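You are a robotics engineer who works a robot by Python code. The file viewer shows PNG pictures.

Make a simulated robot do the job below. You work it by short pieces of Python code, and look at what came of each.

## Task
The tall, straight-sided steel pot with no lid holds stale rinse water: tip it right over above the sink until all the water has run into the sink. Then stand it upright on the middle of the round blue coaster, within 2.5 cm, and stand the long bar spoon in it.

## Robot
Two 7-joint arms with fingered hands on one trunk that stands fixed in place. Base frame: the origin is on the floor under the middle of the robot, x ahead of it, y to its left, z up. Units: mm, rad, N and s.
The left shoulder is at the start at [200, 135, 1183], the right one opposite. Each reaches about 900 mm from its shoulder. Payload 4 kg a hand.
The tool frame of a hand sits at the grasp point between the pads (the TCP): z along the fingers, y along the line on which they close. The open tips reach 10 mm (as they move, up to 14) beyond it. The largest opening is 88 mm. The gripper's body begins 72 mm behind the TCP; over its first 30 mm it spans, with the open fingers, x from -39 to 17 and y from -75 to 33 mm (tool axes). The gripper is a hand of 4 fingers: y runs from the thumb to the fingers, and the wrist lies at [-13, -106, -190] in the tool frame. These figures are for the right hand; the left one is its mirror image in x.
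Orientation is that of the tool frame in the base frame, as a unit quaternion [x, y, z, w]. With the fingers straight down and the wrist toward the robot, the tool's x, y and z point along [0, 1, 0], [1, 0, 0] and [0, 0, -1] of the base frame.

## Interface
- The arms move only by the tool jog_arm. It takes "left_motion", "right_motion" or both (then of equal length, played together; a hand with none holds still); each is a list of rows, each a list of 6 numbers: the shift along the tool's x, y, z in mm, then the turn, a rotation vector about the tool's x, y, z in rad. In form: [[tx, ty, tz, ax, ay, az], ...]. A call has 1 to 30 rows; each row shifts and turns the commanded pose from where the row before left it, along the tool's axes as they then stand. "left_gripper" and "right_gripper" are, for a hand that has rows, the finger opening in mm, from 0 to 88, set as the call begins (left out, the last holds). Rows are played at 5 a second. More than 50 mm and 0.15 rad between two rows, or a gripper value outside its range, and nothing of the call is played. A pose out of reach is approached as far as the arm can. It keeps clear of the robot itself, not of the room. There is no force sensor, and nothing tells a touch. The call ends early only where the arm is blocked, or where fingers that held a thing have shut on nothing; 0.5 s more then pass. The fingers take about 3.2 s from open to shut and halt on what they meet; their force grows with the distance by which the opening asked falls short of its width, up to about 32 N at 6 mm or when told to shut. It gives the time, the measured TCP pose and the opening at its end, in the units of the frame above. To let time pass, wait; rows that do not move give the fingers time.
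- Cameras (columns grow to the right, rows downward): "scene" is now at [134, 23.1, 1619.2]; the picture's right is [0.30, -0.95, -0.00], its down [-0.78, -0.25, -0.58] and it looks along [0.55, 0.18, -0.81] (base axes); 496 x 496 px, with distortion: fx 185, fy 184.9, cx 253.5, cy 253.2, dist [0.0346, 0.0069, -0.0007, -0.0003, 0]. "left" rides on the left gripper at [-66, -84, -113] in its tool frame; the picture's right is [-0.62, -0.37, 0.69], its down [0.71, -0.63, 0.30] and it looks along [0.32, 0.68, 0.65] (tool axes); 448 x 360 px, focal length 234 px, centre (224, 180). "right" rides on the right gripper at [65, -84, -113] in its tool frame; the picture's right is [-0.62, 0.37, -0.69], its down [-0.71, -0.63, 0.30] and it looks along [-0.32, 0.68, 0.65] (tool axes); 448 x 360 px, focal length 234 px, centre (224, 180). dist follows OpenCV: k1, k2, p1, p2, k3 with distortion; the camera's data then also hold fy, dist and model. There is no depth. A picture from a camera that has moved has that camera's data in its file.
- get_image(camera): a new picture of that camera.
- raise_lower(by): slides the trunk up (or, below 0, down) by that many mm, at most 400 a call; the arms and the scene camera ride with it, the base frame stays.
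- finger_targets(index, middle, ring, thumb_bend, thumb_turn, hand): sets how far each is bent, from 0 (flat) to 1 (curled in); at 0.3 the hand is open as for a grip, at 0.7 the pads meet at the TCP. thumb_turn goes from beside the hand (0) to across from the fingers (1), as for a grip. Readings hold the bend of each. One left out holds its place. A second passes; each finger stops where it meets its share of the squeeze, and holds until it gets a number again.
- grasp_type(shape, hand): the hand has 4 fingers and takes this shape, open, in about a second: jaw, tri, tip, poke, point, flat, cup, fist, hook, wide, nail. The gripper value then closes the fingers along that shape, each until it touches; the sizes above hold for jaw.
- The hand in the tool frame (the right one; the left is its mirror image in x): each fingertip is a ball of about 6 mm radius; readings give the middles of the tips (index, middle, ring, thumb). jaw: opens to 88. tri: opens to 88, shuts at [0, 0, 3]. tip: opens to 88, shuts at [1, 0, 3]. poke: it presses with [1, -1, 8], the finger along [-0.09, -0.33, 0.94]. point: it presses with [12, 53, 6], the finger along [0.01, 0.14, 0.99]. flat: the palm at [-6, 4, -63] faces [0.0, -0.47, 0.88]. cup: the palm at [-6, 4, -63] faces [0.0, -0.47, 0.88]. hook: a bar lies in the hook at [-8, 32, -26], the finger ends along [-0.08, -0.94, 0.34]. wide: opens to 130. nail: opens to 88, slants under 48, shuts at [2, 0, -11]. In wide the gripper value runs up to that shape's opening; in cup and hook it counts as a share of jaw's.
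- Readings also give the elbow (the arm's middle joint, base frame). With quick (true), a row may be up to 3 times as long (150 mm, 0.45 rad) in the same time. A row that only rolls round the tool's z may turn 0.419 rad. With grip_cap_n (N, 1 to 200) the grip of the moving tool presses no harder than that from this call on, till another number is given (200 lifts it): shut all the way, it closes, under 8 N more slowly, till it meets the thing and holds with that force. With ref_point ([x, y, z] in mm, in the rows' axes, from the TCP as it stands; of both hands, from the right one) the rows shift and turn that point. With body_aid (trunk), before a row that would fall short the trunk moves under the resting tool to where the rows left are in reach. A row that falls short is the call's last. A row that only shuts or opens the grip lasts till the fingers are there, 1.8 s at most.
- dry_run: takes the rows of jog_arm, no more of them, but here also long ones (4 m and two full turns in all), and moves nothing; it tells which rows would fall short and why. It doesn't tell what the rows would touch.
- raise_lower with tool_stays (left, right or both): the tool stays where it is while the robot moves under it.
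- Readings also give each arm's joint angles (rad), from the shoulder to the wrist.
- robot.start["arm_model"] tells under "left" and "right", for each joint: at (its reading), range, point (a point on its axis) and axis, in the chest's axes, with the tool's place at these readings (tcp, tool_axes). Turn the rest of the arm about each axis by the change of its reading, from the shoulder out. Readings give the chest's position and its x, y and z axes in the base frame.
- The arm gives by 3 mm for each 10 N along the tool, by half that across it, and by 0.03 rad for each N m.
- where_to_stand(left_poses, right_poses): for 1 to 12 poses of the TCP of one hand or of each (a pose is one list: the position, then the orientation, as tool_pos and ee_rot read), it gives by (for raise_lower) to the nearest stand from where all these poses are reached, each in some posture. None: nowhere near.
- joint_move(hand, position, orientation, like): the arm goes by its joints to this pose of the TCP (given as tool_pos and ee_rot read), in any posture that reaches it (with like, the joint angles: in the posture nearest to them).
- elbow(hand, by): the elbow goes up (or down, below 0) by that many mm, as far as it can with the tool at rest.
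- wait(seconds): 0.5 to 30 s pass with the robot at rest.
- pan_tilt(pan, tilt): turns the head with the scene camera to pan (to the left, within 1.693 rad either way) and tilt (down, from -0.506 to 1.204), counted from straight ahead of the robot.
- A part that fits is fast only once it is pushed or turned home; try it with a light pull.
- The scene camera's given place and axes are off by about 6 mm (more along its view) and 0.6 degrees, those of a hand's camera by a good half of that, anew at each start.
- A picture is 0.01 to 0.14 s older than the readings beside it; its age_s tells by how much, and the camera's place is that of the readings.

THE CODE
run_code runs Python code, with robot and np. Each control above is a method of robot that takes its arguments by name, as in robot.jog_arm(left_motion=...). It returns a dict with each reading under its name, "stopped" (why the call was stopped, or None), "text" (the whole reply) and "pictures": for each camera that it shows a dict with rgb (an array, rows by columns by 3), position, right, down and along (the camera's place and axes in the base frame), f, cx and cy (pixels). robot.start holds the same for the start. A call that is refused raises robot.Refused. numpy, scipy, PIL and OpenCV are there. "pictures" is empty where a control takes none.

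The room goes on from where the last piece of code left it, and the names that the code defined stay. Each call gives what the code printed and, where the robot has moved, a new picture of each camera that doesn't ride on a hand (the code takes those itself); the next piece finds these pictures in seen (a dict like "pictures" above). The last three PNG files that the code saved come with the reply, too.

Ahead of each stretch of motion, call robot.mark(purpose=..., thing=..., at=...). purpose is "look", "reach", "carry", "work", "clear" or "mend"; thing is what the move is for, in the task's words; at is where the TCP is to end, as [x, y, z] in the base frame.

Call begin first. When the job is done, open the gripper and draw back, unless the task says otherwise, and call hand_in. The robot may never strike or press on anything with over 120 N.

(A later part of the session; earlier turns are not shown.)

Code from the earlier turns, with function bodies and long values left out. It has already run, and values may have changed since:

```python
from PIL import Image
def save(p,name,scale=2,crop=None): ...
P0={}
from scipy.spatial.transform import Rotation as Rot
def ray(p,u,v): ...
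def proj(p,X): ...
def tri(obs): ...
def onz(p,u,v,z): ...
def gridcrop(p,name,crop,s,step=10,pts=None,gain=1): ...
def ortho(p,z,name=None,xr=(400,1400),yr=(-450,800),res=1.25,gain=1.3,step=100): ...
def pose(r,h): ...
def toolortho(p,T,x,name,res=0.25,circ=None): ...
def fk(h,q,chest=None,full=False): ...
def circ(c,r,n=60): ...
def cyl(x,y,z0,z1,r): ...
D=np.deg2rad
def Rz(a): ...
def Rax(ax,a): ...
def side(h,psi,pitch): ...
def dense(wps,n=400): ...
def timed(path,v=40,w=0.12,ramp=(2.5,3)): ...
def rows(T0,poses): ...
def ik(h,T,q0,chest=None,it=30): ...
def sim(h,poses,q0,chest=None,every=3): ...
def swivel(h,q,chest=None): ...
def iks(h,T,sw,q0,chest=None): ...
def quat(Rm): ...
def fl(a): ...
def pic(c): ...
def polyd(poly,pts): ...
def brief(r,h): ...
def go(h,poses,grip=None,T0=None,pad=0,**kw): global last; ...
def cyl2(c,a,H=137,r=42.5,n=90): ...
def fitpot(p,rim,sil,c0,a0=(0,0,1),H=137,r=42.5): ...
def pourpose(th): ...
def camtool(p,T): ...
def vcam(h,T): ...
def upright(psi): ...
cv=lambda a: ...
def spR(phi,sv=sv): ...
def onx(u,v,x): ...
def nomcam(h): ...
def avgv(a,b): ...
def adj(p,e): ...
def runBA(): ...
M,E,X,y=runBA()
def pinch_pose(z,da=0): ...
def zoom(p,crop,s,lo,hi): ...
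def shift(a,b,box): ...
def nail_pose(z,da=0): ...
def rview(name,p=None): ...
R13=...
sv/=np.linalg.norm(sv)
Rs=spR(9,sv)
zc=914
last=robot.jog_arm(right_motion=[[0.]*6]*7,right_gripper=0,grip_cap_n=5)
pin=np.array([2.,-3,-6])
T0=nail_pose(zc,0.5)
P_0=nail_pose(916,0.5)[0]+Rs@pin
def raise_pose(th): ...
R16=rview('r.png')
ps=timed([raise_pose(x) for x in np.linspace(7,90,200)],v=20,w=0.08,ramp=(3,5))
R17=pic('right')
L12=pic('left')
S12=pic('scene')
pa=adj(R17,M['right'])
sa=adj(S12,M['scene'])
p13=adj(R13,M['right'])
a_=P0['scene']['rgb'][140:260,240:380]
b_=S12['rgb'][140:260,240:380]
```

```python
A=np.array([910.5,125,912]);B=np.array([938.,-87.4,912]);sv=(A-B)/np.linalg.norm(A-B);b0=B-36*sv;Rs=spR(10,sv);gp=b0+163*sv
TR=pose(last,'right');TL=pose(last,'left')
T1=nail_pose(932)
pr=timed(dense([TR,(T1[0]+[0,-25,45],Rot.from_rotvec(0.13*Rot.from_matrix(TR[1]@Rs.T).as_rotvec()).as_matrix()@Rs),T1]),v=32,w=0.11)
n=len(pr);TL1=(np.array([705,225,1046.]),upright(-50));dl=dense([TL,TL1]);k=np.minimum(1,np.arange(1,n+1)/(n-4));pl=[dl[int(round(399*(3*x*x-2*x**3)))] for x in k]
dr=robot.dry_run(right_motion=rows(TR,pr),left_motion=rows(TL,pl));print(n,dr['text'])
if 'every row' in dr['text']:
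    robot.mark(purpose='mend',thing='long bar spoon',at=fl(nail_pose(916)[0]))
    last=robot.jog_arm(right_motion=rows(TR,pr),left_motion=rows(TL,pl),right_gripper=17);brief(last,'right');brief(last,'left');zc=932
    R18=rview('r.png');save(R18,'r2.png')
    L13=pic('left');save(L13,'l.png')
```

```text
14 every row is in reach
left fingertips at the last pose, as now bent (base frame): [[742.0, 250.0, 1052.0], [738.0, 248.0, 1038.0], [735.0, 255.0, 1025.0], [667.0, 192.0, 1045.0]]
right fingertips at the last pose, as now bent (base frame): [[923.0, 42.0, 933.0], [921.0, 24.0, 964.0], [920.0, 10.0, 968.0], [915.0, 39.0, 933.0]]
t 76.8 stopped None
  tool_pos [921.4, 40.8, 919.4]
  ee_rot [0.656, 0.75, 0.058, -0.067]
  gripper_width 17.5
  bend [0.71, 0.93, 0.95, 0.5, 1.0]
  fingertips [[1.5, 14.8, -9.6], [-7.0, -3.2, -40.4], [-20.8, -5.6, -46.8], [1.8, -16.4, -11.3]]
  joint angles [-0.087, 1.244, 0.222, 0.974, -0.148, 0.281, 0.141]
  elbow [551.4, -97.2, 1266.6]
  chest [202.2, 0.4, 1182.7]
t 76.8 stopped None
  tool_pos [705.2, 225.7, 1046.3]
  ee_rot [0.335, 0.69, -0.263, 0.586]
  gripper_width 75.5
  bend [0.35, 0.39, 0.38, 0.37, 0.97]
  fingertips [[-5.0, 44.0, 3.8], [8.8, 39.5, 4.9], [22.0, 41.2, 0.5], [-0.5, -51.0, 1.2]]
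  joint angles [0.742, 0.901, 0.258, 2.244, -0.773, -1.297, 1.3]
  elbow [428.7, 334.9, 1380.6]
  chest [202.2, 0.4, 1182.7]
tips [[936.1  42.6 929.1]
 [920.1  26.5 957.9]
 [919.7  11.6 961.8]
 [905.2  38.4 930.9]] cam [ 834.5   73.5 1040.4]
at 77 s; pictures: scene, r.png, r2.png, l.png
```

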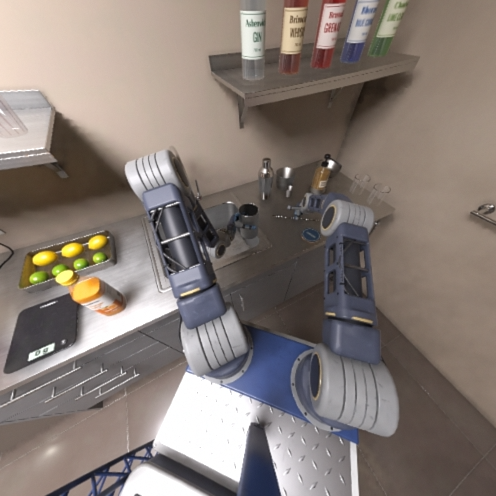

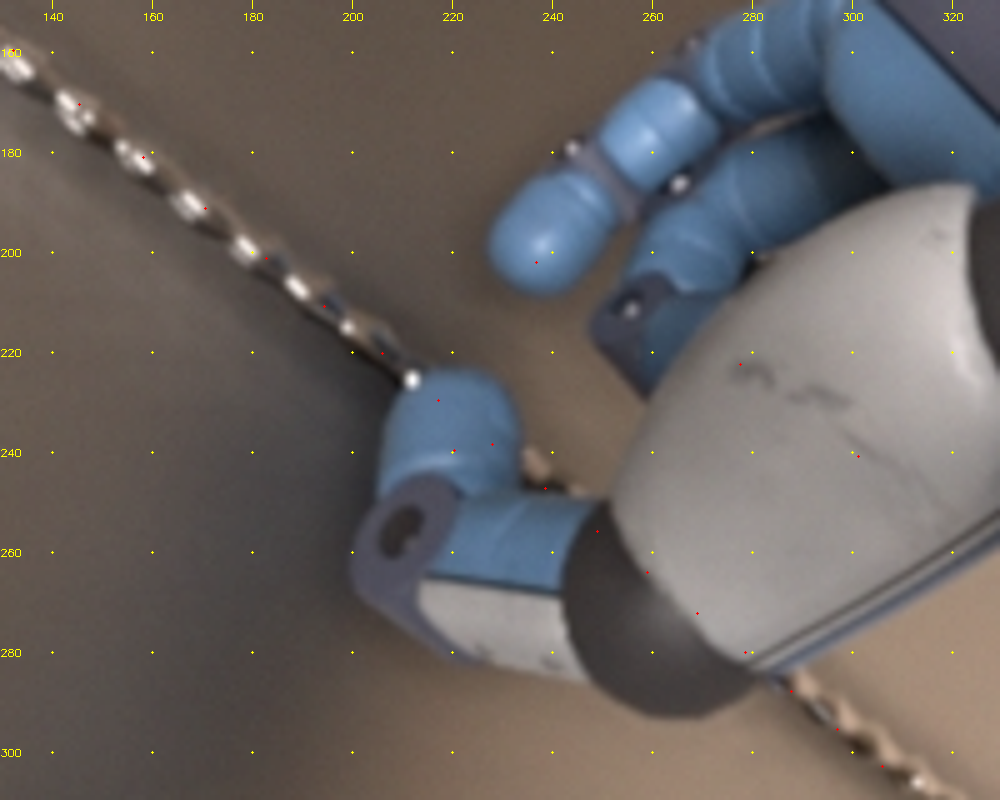

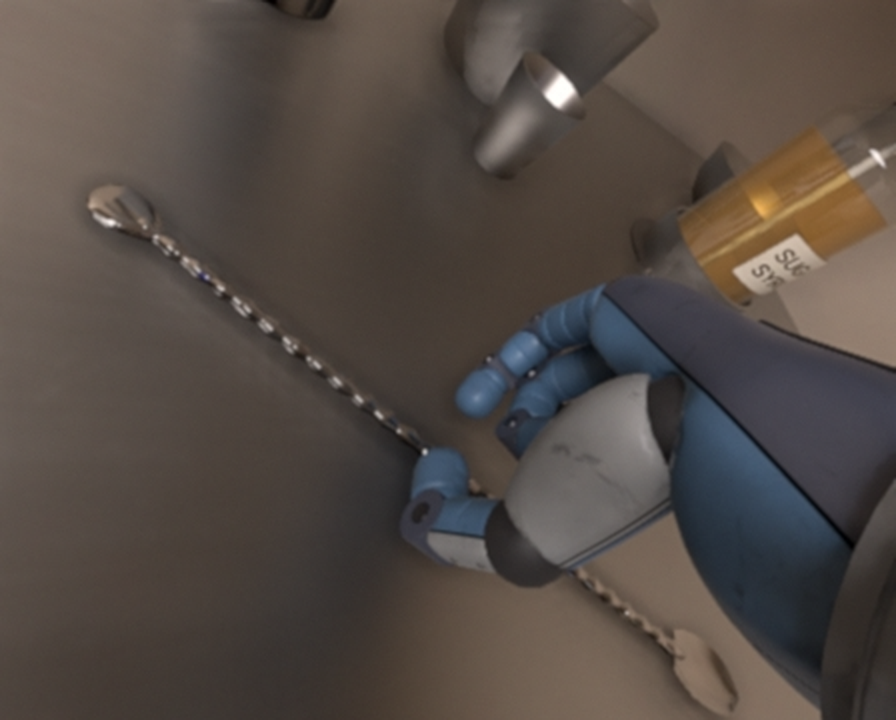

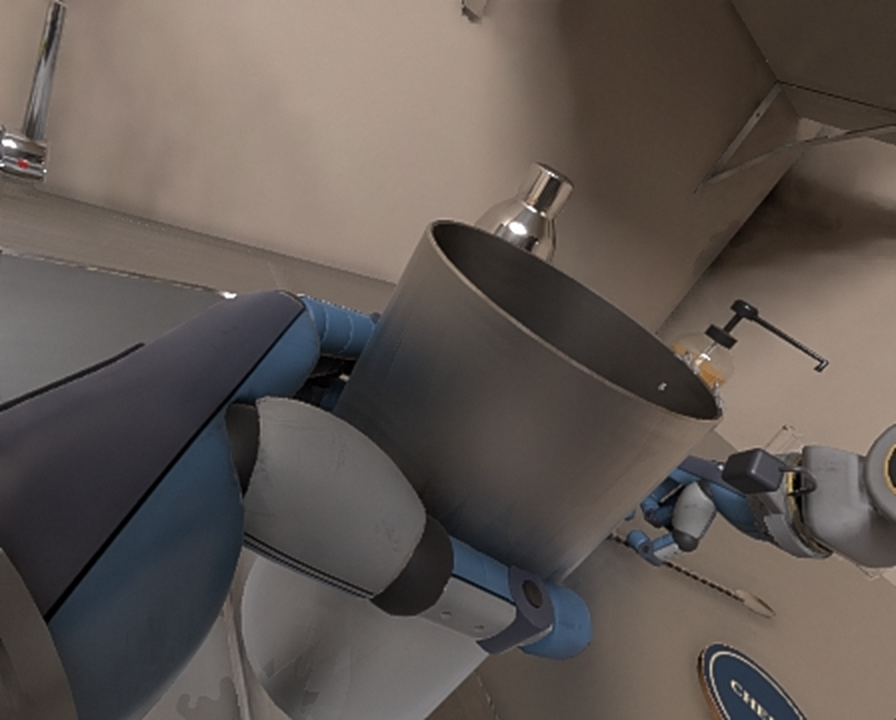

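```python
go('right',[nail_pose(z,0.5) for z in (928,922,918,915.5,914.5)],T0=nail_pose(zc));zc=914.5
last=robot.jog_arm(right_motion=[[0.]*6]*7,right_gripper=0,grip_cap_n=5);brief(last,'right')
go('right',[nail_pose(z,0.5) for z in (920,928,936,940)],T0=nail_pose(zc,0.5));zc=940
R19=rview('r.png');save(R19,'r2.png')
pv=b0+18*sv;T0=nail_pose(zc,0.5);h0=np.arctan2(sv[1],sv[0])
def swing(a,dz=0): return (pv+Rz(a)@(T0[0]-pv)+[0,0,dz],Rz(a)@T0[1])
A_=D(148)-h0
ps=timed([swing(a) for a in np.linspace(0,A_,100)],v=20,w=0.075,ramp=(3,3))
print(len(ps),robot.dry_run(right_motion=rows(T0,ps))['text']);q=sim('right',ps,last['right_joint angles'])
```

```text
t 78.3 stopped None
  tool_pos [921.9, 39.6, 905.7]
  ee_rot [0.656, 0.75, 0.058, -0.067]
  gripper_width 18.2
  bend [0.72, 0.93, 0.95, 0.5, 1.0]
  fingertips [[1.5, 14.8, -9.6], [-7.0, -3.2, -40.4], [-20.8, -5.6, -46.8], [2.4, -14.8, -11.6]]
  joint angles [-0.087, 1.278, 0.222, 0.951, -0.148, 0.269, 0.136]
  elbow [552.0, -94.0, 1253.0]
  chest [202.2, 0.5, 1182.7]
t 80.7 stopped None
  tool_pos [921.8, 39.3, 905.4]
  ee_rot [0.655, 0.75, 0.059, -0.066]
  gripper_width 0.5
  bend [0.76, 1.0, 1.0, 0.5, 1.0]
  fingertips [[3.2, 3.2, -11.4], [-6.8, -2.5, -48.1], [-20.4, -3.6, -54.4], [1.8, -8.6, -12.4]]
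  joint angles [-0.087, 1.279, 0.222, 0.951, -0.148, 0.271, 0.136]
  elbow [552.0, -94.0, 1253.0]
  chest [202.1, 0.4, 1182.7]
t 81.9 stopped None
  tool_pos [922.7, 39.6, 928.5]
  ee_rot [0.655, 0.75, 0.059, -0.066]
  gripper_width 0.0
  bend [0.76, 0.98, 0.99, 0.5, 1.0]
  fingertips [[3.3, 4.6, -10.2], [-6.8, -2.6, -45.0], [-21.1, -5.5, -51.2], [1.8, -8.6, -12.4]]
  joint angles [-0.084, 1.23, 0.222, 0.974, -0.145, 0.295, 0.138]
  elbow [548.8, -97.2, 1269.9]
  chest [202.2, 0.4, 1182.7]
tips [[927.   41.7 939.1]
 [922.   24.7 971.6]
 [921.2   9.3 975.2]
 [914.2  38.  941. ]] cam [ 835.5   72.5 1050.2]
15 every row is in reach
right fingertips at the last pose, as now bent (base frame): [[819.0, -23.0, 939.0], [828.0, -37.0, 972.0], [840.0, -47.0, 977.0], [813.0, -35.0, 941.0]]
0 [920.  38. 929.] [-0.08  1.23  0.23  0.97 -0.15  0.3   0.13] err 0.0 elb [ 550.  -99. 1268.] wr [ 822.  -21. 1114.]
3 [896.  33. 929.] [ 0.05  1.21  0.41  1.09 -0.2   0.28 -0.09] err 0.0 elb [ 550. -138. 1278.] wr [ 809.  -43. 1114.]
6 [867.  20. 929.] [ 0.21  1.23  0.63  1.18 -0.27  0.34 -0.35] err 0.0 elb [ 546. -188. 1276.] wr [ 799.  -73. 1114.]
9 [841.   1. 929.] [ 0.35  1.27  0.79  1.22 -0.33  0.46 -0.6 ] err 0.0 elb [ 540. -230. 1264.] wr [ 795. -105. 1114.]
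12 [822. -22. 929.] [ 0.44  1.32  0.9   1.21 -0.37  0.63 -0.82] err 0.0 elb [ 534. -259. 1249.] wr [ 798. -135. 1114.]
14 [818. -28. 929.] [ 0.45  1.34  0.92  1.2  -0.37  0.67 -0.87] err 0.0 elb [ 533. -264. 1245.] wr [ 800. -142. 1114.]
at 82 s; pictures: scene, r.png, r2.png
```

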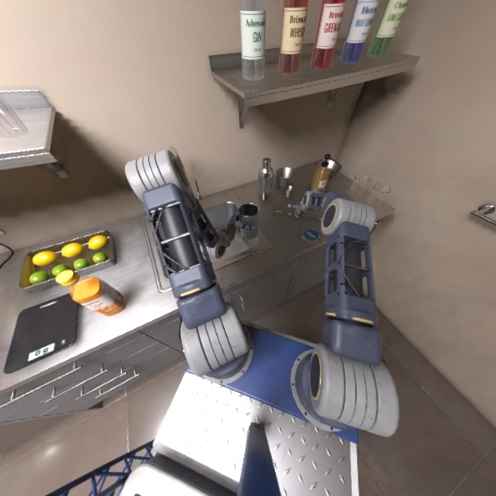

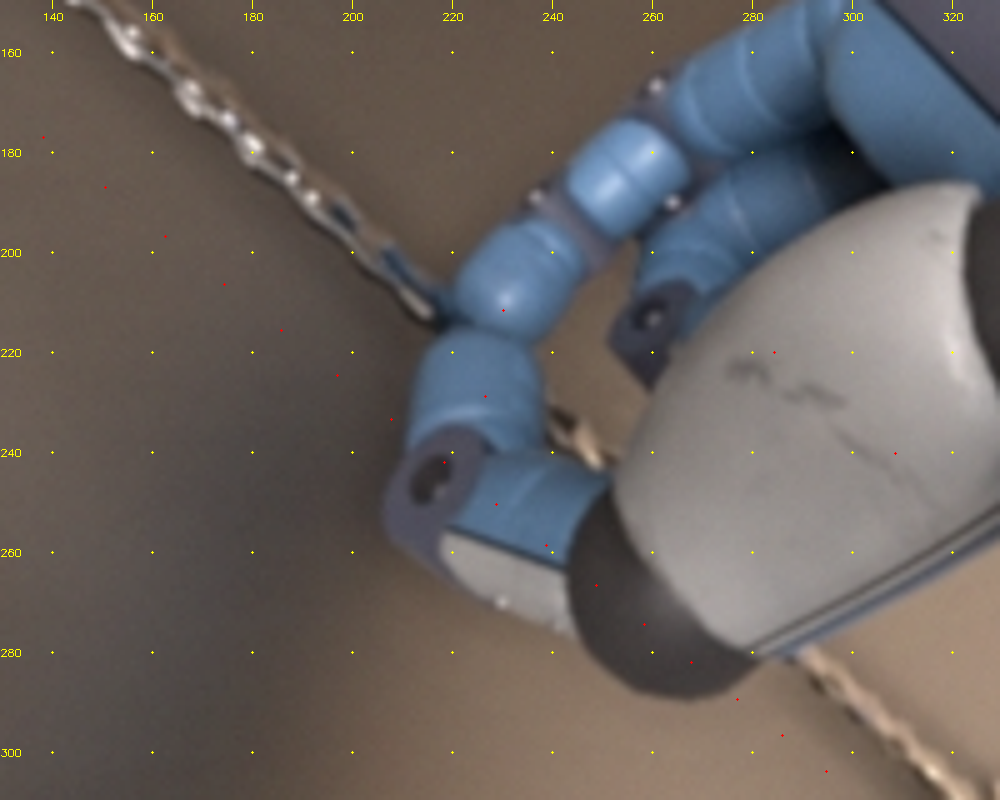

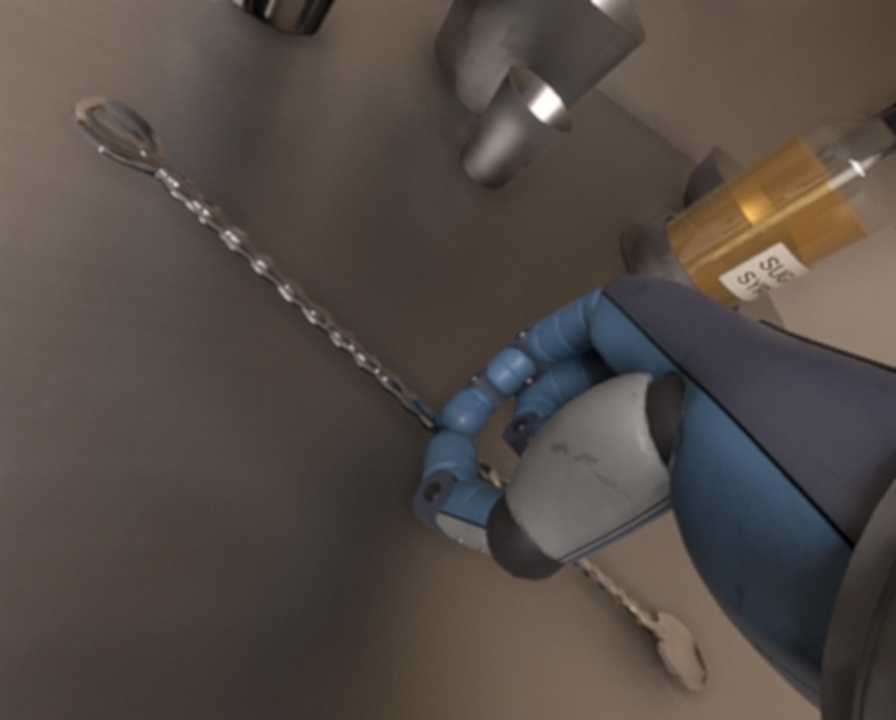

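```python
ps=timed([swing(a) for a in np.linspace(0,A_,100)]+[swing(A_,dz) for dz in np.linspace(-.5,-13,20)],v=16,w=0.075,ramp=(3,5))
go('right',ps,T0=T0);Tc=ps[-1]
sv=Rz(A_)@sv;b0=pv-18*sv;b0[2]=920
R20=rview('r.png');pa=adj(R20,M['right']);gridcrop(pa,'r2.png',(0,0,448,360),3,step=20,gain=1.3,pts=circ((821,-56,917),41,120))
L14=pic('left');gridcrop(L14,'l.png',(280,200,448,360),5,step=20,gain=1.3)
```

```text
t 85.6 stopped None
  tool_pos [817.7, -25.7, 916.5]
  ee_rot [0.273, 0.958, 0.026, -0.083]
  gripper_width 0.0
  bend [0.76, 0.97, 0.99, 0.5, 1.0]
  fingertips [[3.8, 2.8, -9.4], [-6.8, -2.6, -45.0], [-21.1, -5.5, -51.2], [1.8, -8.6, -12.4]]
  joint angles [0.461, 1.367, 0.946, 1.201, -0.417, 0.66, -0.864]
  elbow [532.8, -267.4, 1235.8]
  chest [202.2, 0.2, 1183.2]
tips [[817.4 -22.2 926.4]
 [828.5 -35.7 959.6]
 [839.9 -46.2 963.2]
 [813.5 -33.3 929. ]] cam [ 735.8  -74.5 1037.4]
at 86 s; pictures: scene, r.png, r2.png, l.png
```

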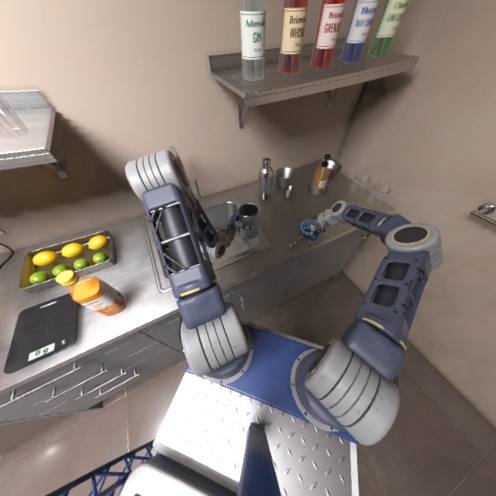

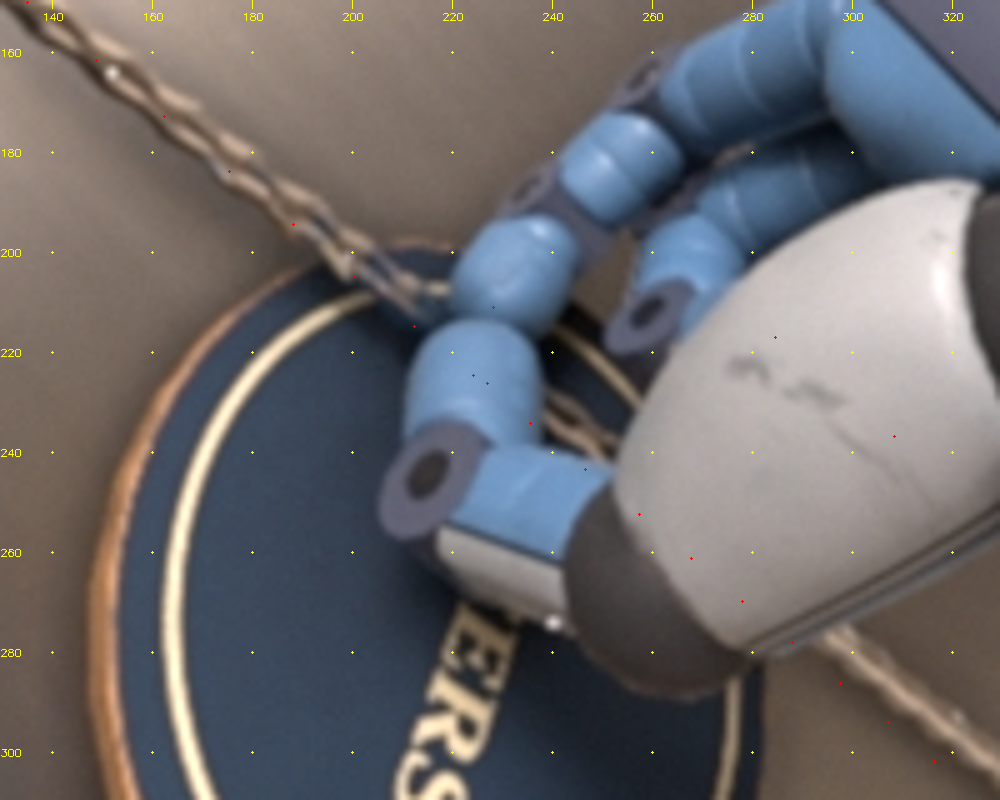

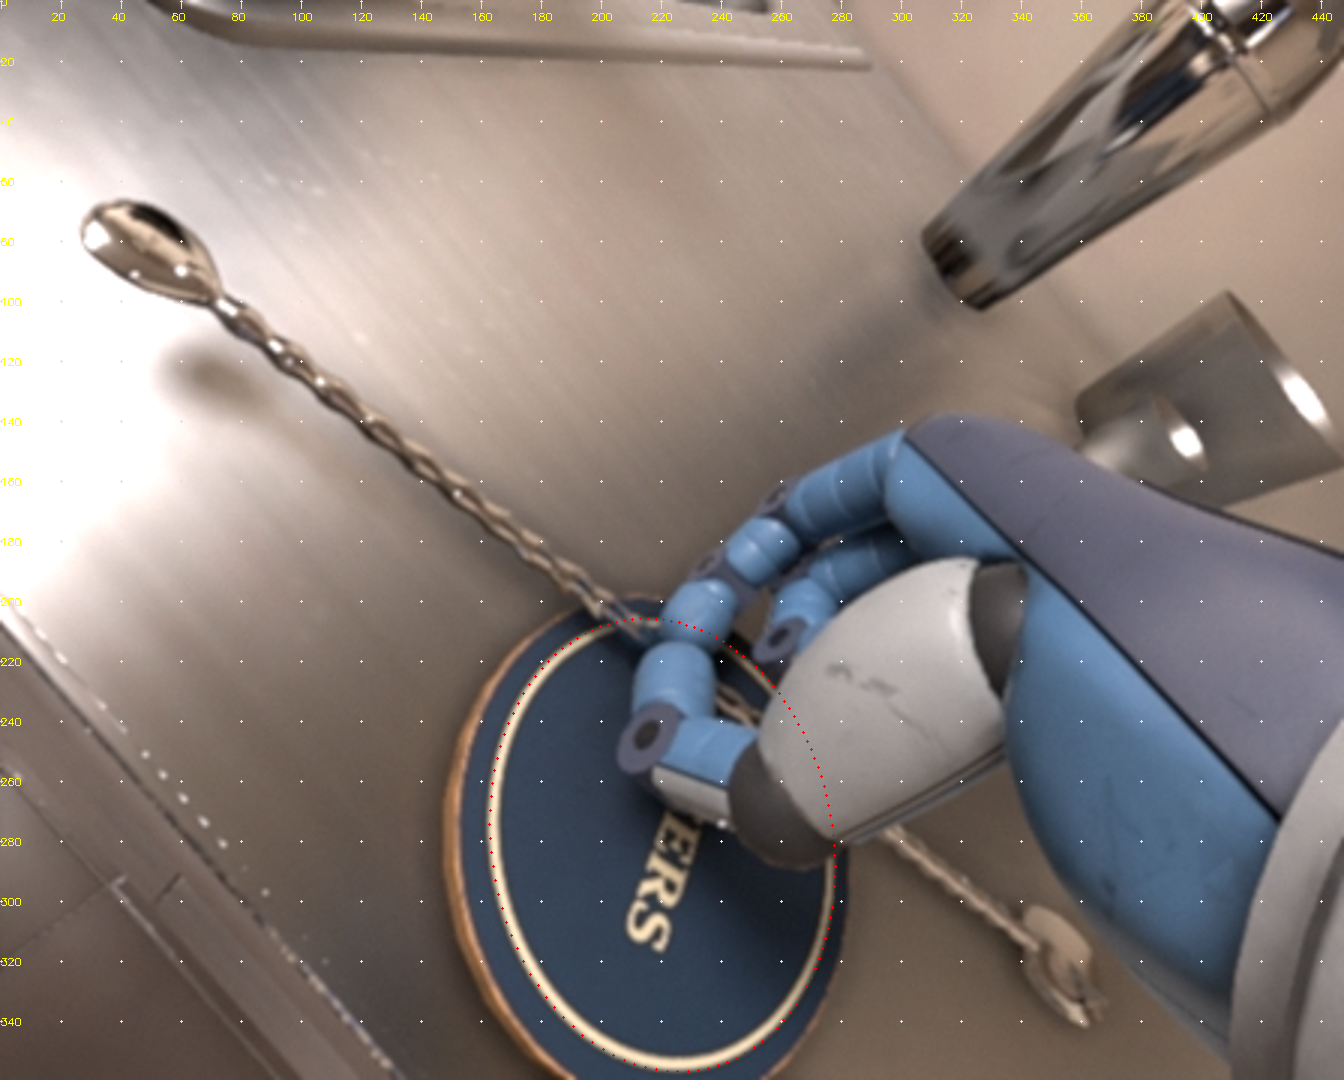

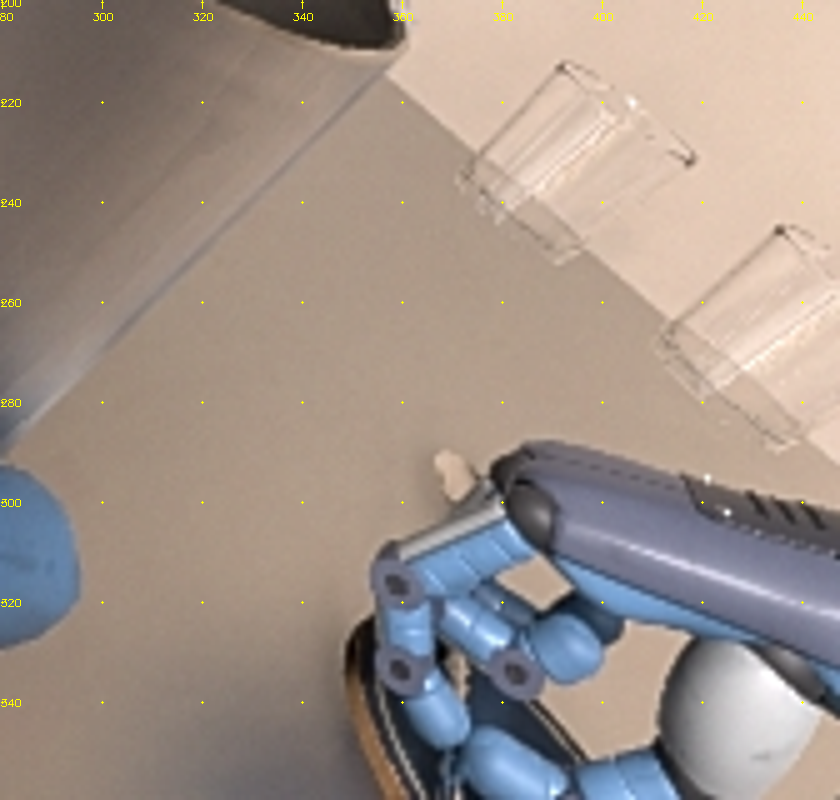

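```python
T1=(Tc[0]-4*Tc[1][:,1]+[0,0,-2],Tc[1])
go('right',[((Tc[0]+T1[0])/2,Tc[1]),T1],T0=Tc)
last=robot.jog_arm(right_motion=[[0.]*6],right_gripper=18)
Rs=spR(0,sv);gp=b0+225*sv-5*Rs[:,1]
def tri_pose(z,da=0): return (np.r_[gp[:2],z]+da*Rs[:,1]-Rs@[0,0,3],Rs)
T2_=tri_pose(936)
robot.mark(purpose='reach',thing='long bar spoon, upper handle',at=fl(tri_pose(919)[0]))
ps=timed(dense([T1,(T1[0]+[0,0,12]+8*sv,T1[1]),T2_]),v=18,w=0.06)
go('right',ps,T0=T1)
last=robot.grasp_type(shape='tri',hand='right');brief(last,'right')
R21=rview('r.png');pa=adj(R21,M['right']);gridcrop(pa,'r2.png',(0,0,448,360),3,step=20,gain=1.1,pts=circ((821,-56,917),40.5,120))
L15=pic('left');gridcrop(L15,'l.png',(280,200,448,360),5,step=20,gain=1.3)
```

```text
t 86.3 stopped None
  tool_pos [815.8, -30.6, 914.4]
  ee_rot [0.273, 0.958, 0.026, -0.083]
  gripper_width 0.0
  bend [0.76, 0.97, 0.99, 0.5, 1.0]
  fingertips [[3.4, 3.6, -10.3], [-6.8, -2.6, -45.0], [-21.1, -5.5, -51.2], [1.8, -8.6, -12.4]]
  joint angles [0.471, 1.367, 0.946, 1.211, -0.417, 0.656, -0.867]
  elbow [534.1, -271.4, 1233.7]
  chest [202.2, 0.2, 1183.2]
t 89.1 stopped None
  tool_pos [761.4, 0.7, 939.3]
  ee_rot [0.275, 0.961, 0.003, 0.0]
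  gripper_width 18.0
  bend [0.71, 0.93, 0.95, 0.5, 1.0]
  fingertips [[1.7, 14.8, -10.3], [-7.1, -3.2, -39.8], [-21.1, -5.5, -48.0], [2.1, -15.8, -10.6]]
  joint angles [0.452, 1.107, 0.81, 1.642, -0.478, 0.262, -0.7]
  elbow [511.7, -256.3, 1320.2]
  chest [202.1, 0.2, 1183.2]
t 90.0 stopped None
  tool_pos [761.5, 0.7, 939.3]
  ee_rot [0.275, 0.961, 0.002, 0.0]
  gripper_width 77.5
  bend [0.31, 0.35, 0.95, 0.36, 0.98]
  fingertips [[5.1, 48.7, 2.6], [-7.1, 46.1, 3.3], [-21.1, -5.5, -48.0], [0.0, -49.2, -0.3]]
  joint angles [0.452, 1.108, 0.81, 1.641, -0.478, 0.264, -0.7]
  elbow [512.7, -254.6, 1322.0]
  chest [202.1, 0.2, 1183.2]
tips [[782.9  44.7 936.9]
 [791.9  36.1 936.2]
 [776.4 -15.3 987.3]
 [735.5 -41.1 939.4]] cam [ 662.6  -35.8 1049.9]
at 90 s; pictures: scene, r.png, r2.png, l.png
```

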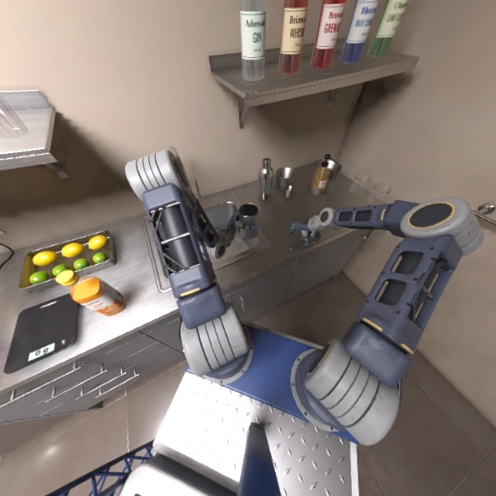

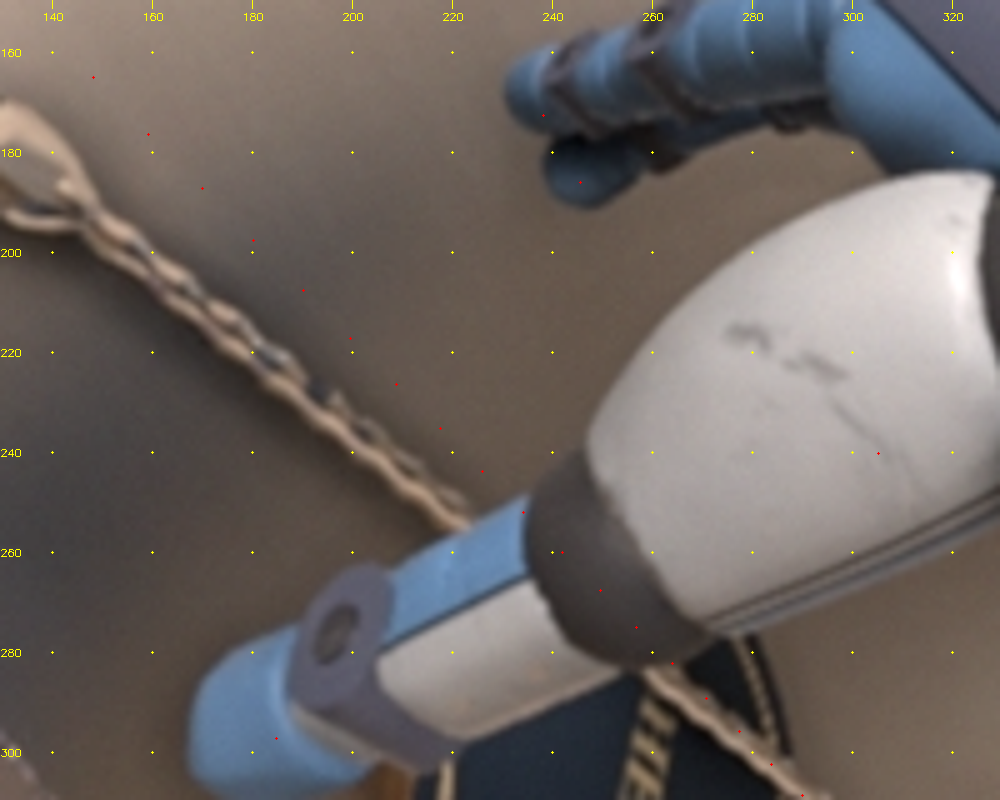

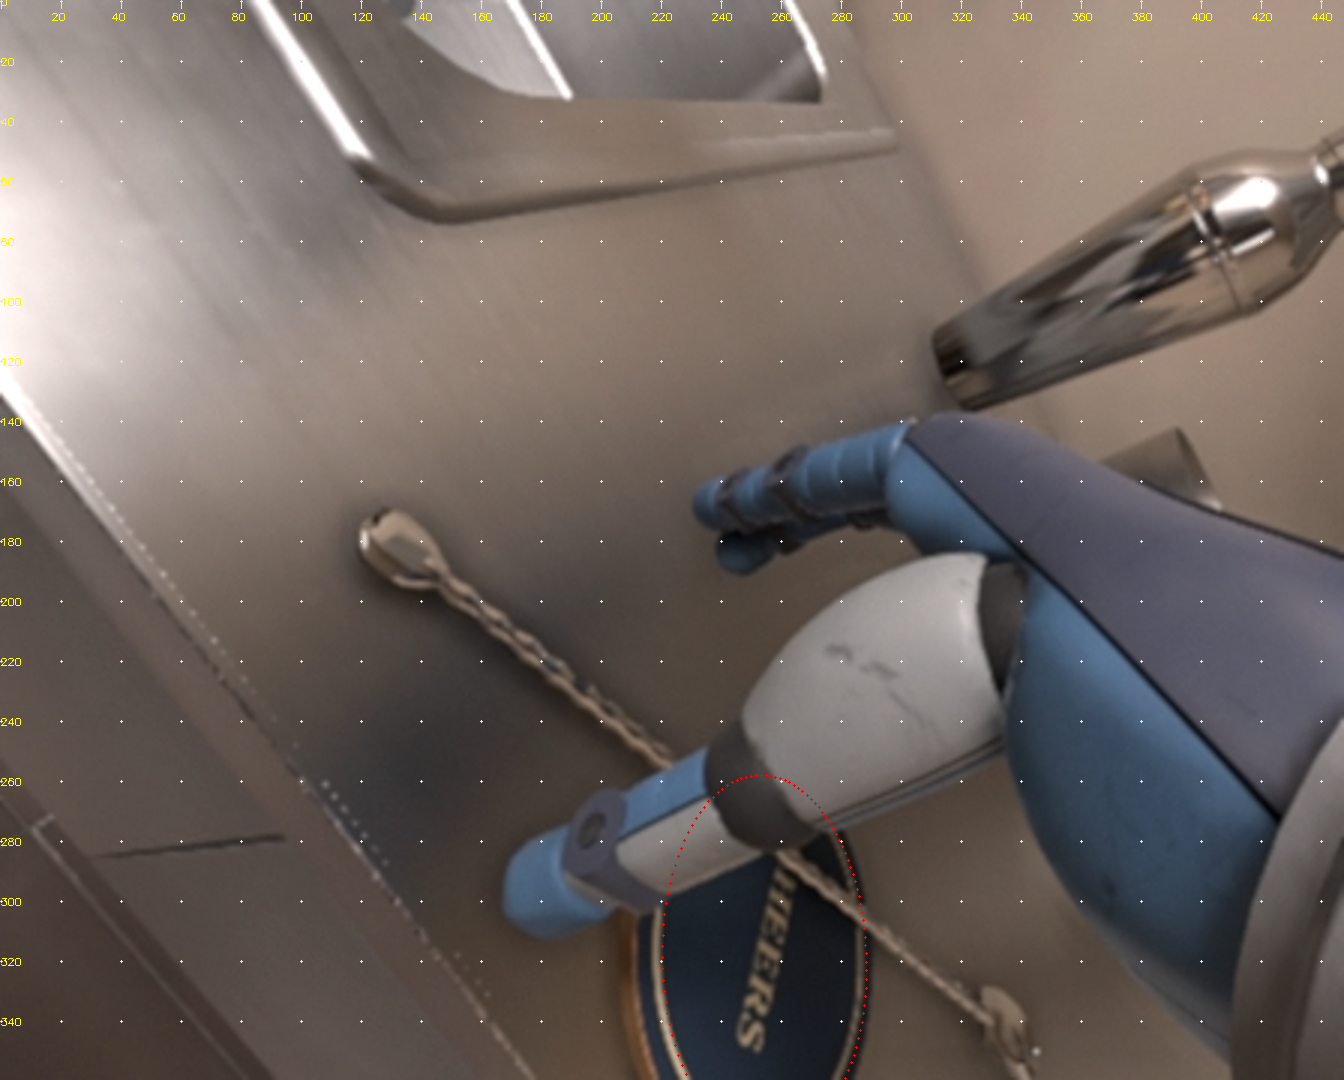

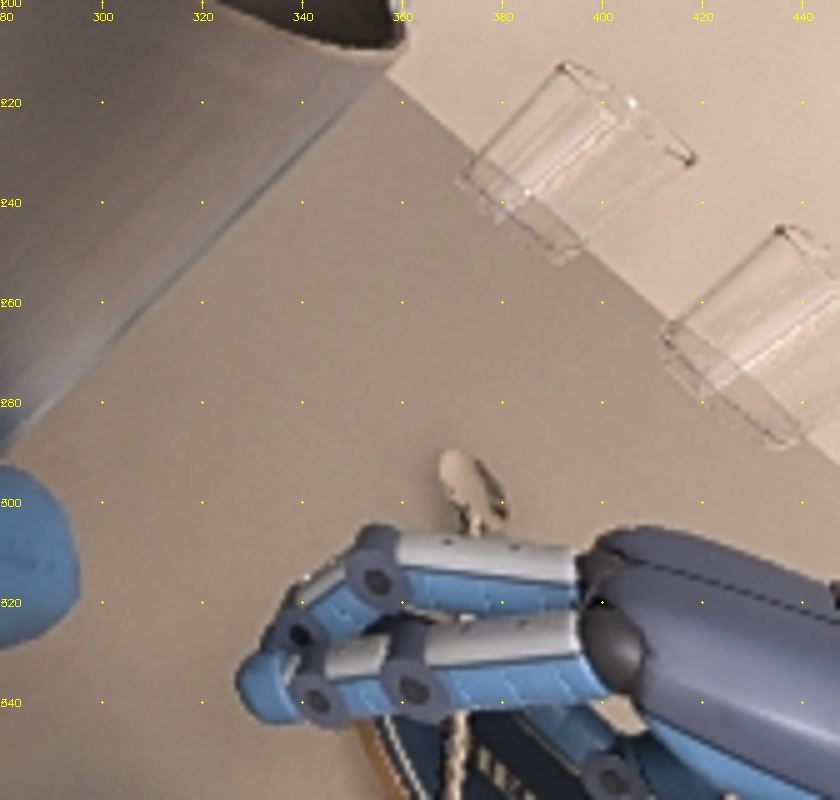

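```python
pa=adj(R21,M['right']);la=adj(L15,M['left'])
def plane(p,a,b):
    o,d1=ray(p,*a);_,d2=ray(p,*b);n=np.cross(d1,d2);return o,n/np.linalg.norm(n)
o,n=plane(pa,(148,194.5),(328,336.5))
for uv in [(374,504),(371,552)]:
    o2,d=ray(la,*uv);print(o2+d*((o-o2)@n)/(d@n))
A=onz(pa,148,194.5,920);B=onz(pa,328,336.5,920);far=onz(pa,121,173.5,920);print(A,B,far)
sv=(A-B)/np.linalg.norm(A-B);b0=far-290*sv;Rs=spR(0,sv);gp=b0+226*sv;print(b0,sv,gp,np.linalg.norm(gp[:2]-[821,-56]))
ps=timed(dense([T2_,tri_pose(918.7)]),v=3.2,w=0.03);print(len(ps))
go('right',ps,T0=T2_,grip=20,pad=3);zc=918.7
R22=rview('r.png');save(R22,'r2.png')
L16=pic('left');gridcrop(L16,'l.png',(280,200,448,360),5,step=20,gain=1.3)
```

```text
[673.53458202  33.64169394 925.52488871]
[651.0974415   45.09587303 924.63650686]
[718.75346011  15.18176444 920.        ] [922.83900004 -83.89593541 920.        ] [700.99535005  23.63494767 920.        ]
[ 961.87760965 -103.01593715  920.        ] [-0.899594    0.43672719  0.        ] [758.56936596  -4.31559242 920.        ] 81.04851666269289
9
t 92.6 stopped None
  tool_pos [760.1, -2.2, 921.9]
  ee_rot [0.226, 0.974, 0.002, 0.0]
  gripper_width 20.7
  bend [0.61, 0.61, 0.95, 0.61, 1.0]
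  fingertips [[7.2, 16.5, 3.1], [-6.7, 16.0, 3.5], [-21.1, -5.5, -48.0], [-0.4, -16.1, 2.6]]
  joint angles [0.487, 1.189, 0.864, 1.599, -0.517, 0.339, -0.81]
  elbow [516.7, -271.3, 1296.2]
  chest [202.1, 0.2, 1183.2]
tips [[760.9  15.8 918.9]
 [773.2   9.2 918.5]
 [776.6 -16.6 969.9]
 [753.4 -16.8 919.2]] cam [ 665.8  -49.3 1032.4]
at 93 s; pictures: scene, r.png, r2.png, l.png
```

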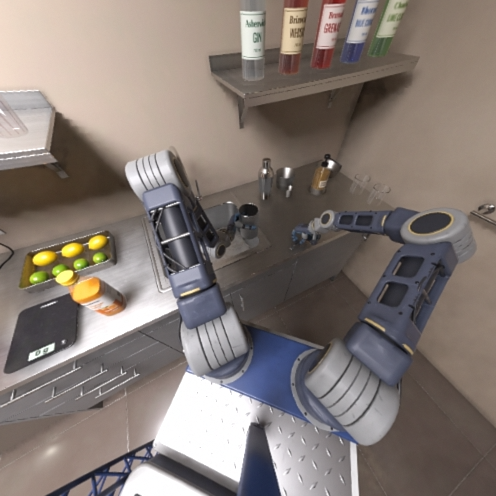

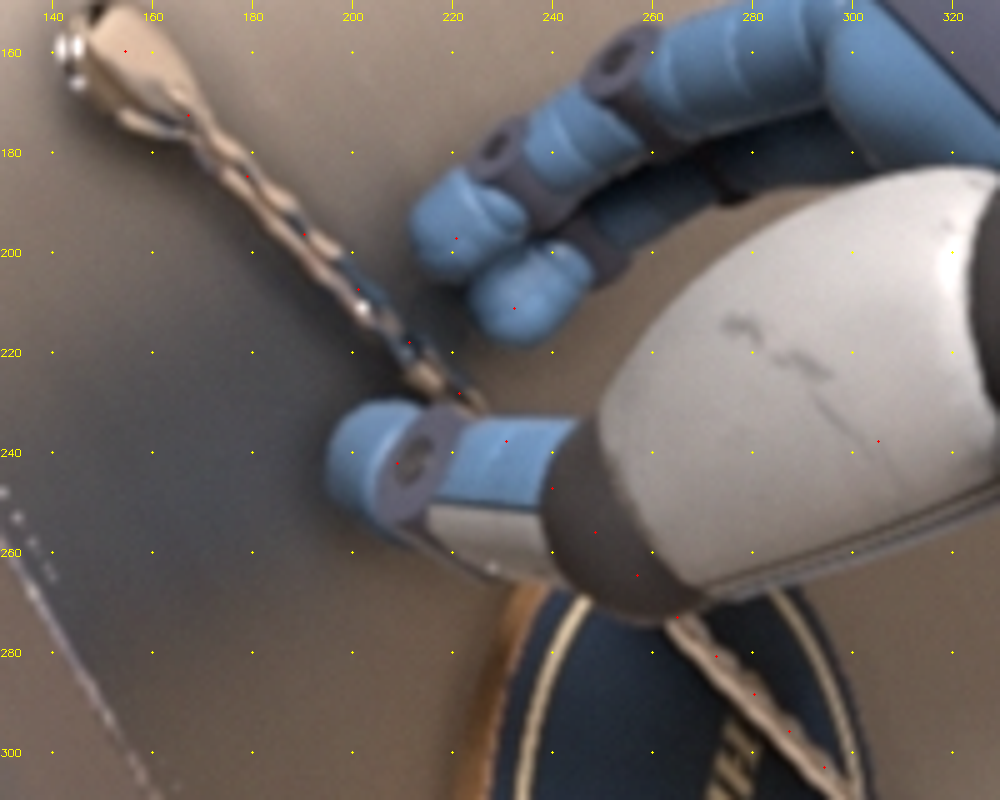

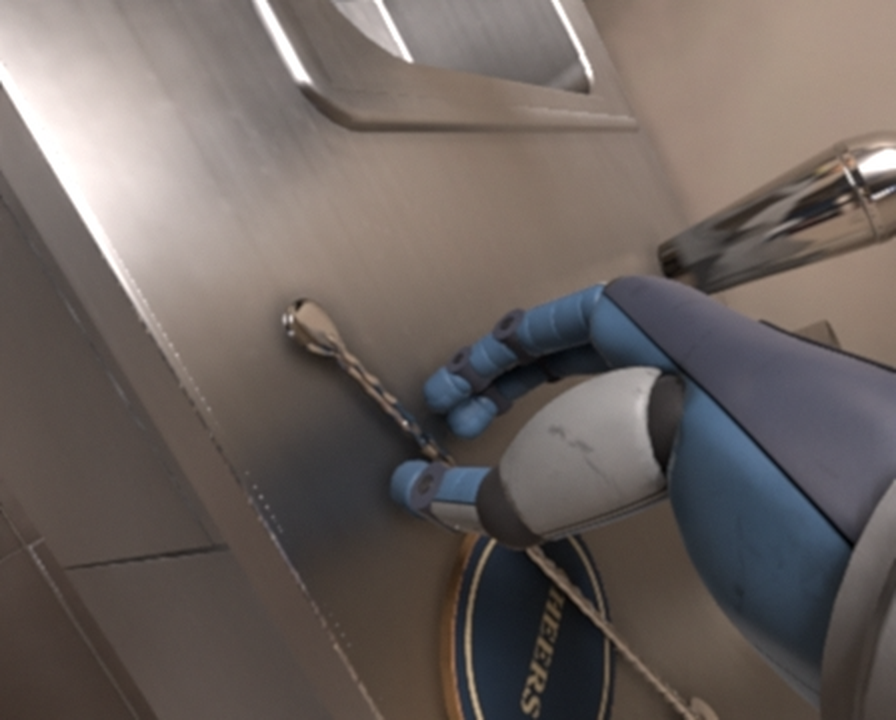

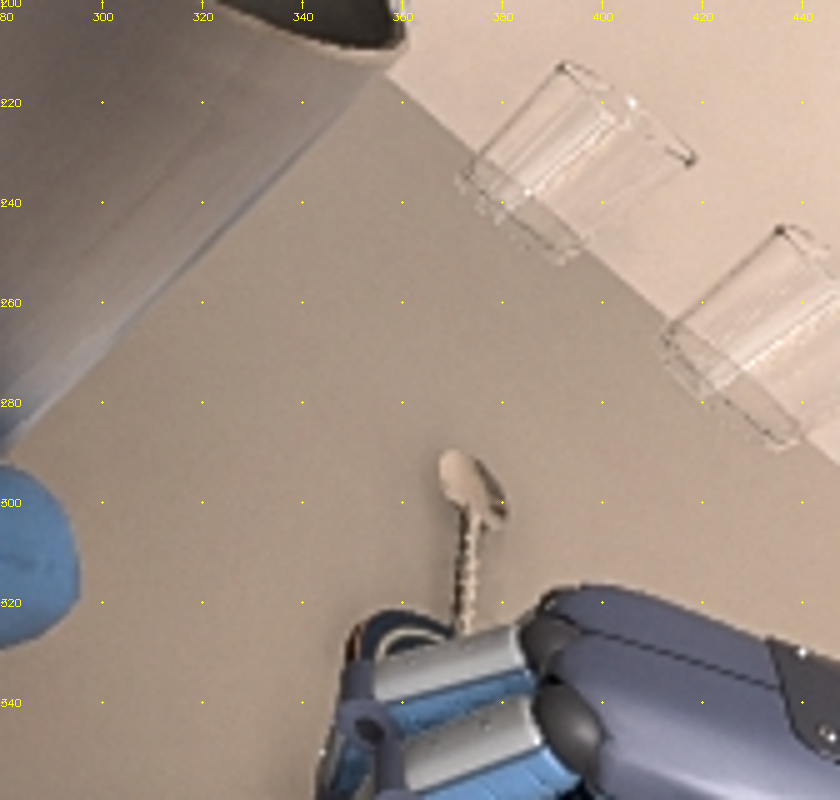

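```python
last=robot.jog_arm(right_motion=rows(tri_pose(zc),[tri_pose(918.1)])+[[0.]*6]*5,right_gripper=0,grip_cap_n=15);zc=918.1;brief(last,'right')
R23=rview('r.png');save(R23,'r2.png')
```

```text
t 95.2 stopped None
  tool_pos [758.9, -1.1, 923.8]
  ee_rot [0.225, 0.974, 0.003, 0.0]
  gripper_width 0.2
  bend [0.71, 0.71, 1.0, 0.71, 1.0]
  fingertips [[6.6, 3.6, 2.0], [-9.5, 4.8, 3.0], [-21.3, -3.4, -53.5], [0.0, -1.4, 1.1]]
  joint angles [0.489, 1.187, 0.867, 1.6, -0.517, 0.339, -0.81]
  elbow [513.9, -271.7, 1294.7]
  chest [202.0, 0.3, 1183.2]
tips [[754.6   5.  921.8]
 [769.5  -0.9 920.8]
 [776.5 -13.8 977.3]
 [758.3  -2.4 922.7]] cam [ 664.9  -49.4 1034.7]
at 95 s; pictures: scene, r.png, r2.png
```

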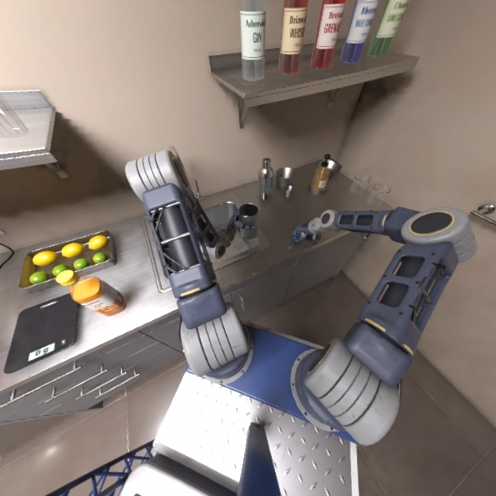

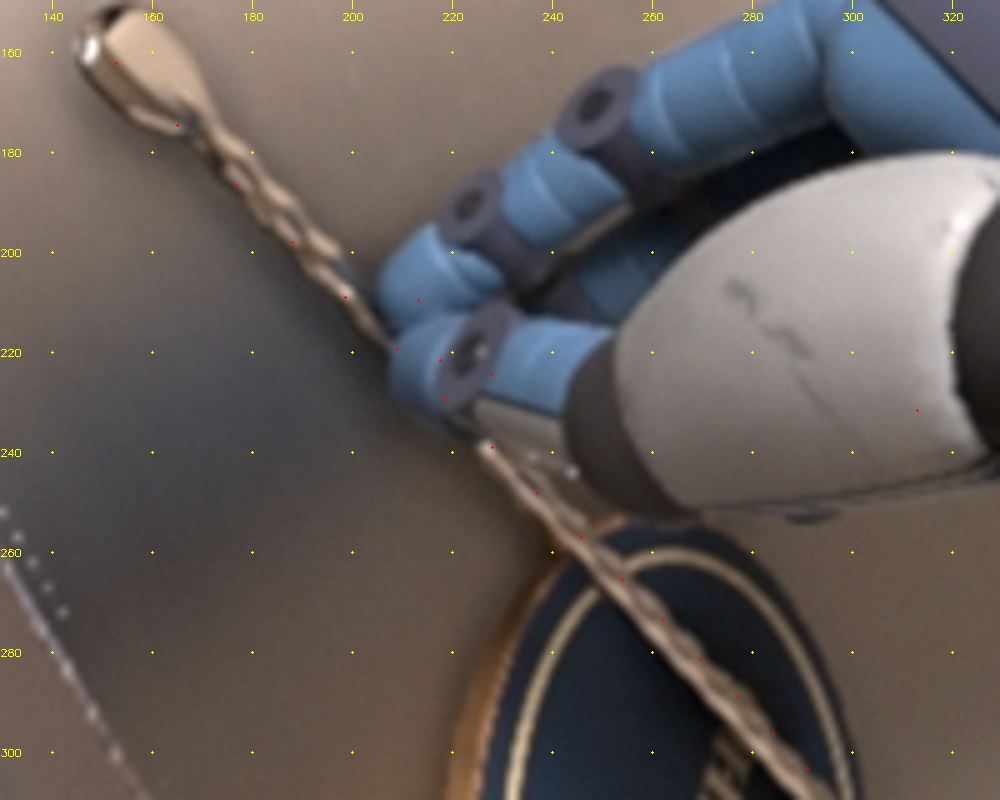

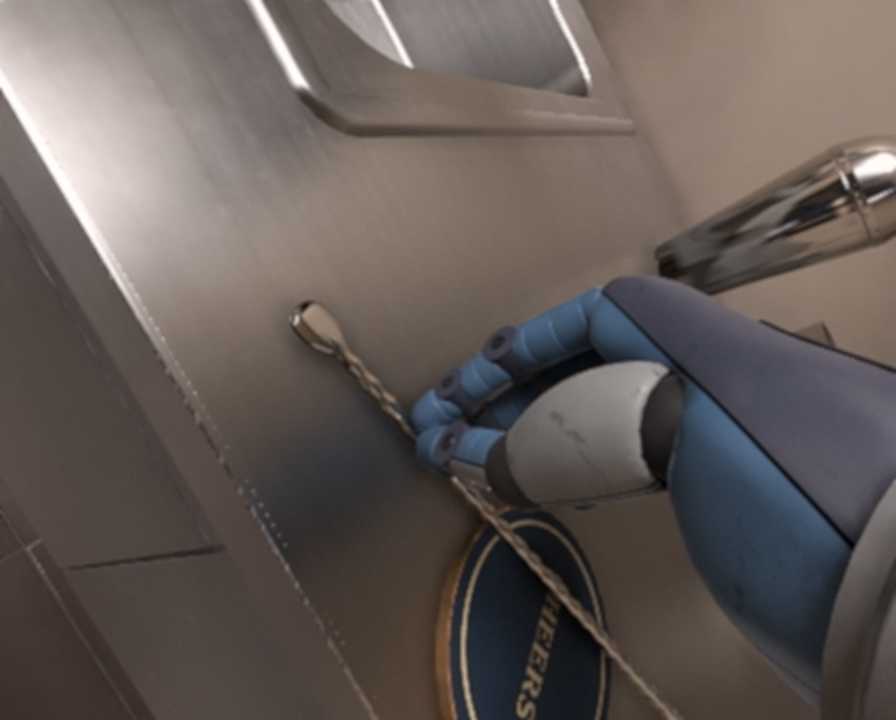

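```python
L17=pic('left');S17=pic('scene')
Image.fromarray(np.hstack([zoom(p,(335,275,405,360),7,20,200) for p in (L15,L16,L17)])).save('l.png')
pa=adj(R21,M['right']);o,n=plane(pa,(148,194.5),(328,336.5))
for Lx in (L14,L15,L16,L17):
    la=adj(Lx,M['left'])
    print([(ray(la,*uv)[0]+ray(la,*uv)[1]*((o-la['position'])@n)/(ray(la,*uv)[1]@n)).round(1) for uv in [(373.3,304),(370.5,352)]])
Image.fromarray(np.hstack([zoom(p,(110,140,240,270),4,20,200) for p in (R21,R22,R23)])).save('r.png')
gridcrop(adj(S17,M['scene']),'s.png',(270,210,340,265),14,gain=1.5,pts=np.array([b0+s*sv for s in range(0,291,10)]))
```

```text
[array([922. , -82.1, 917.8]), array([816.5, -31.1, 918.1])]
[array([922.2, -82.1, 917.7]), array([816.7, -31.1, 918. ])]
[array([922.1, -82.1, 917.8]), array([816.6, -31.1, 918. ])]
[array([922. , -82.1, 917.7]), array([816.6, -31. , 918. ])]
at 95 s; pictures: l.png, r.png, s.png
```

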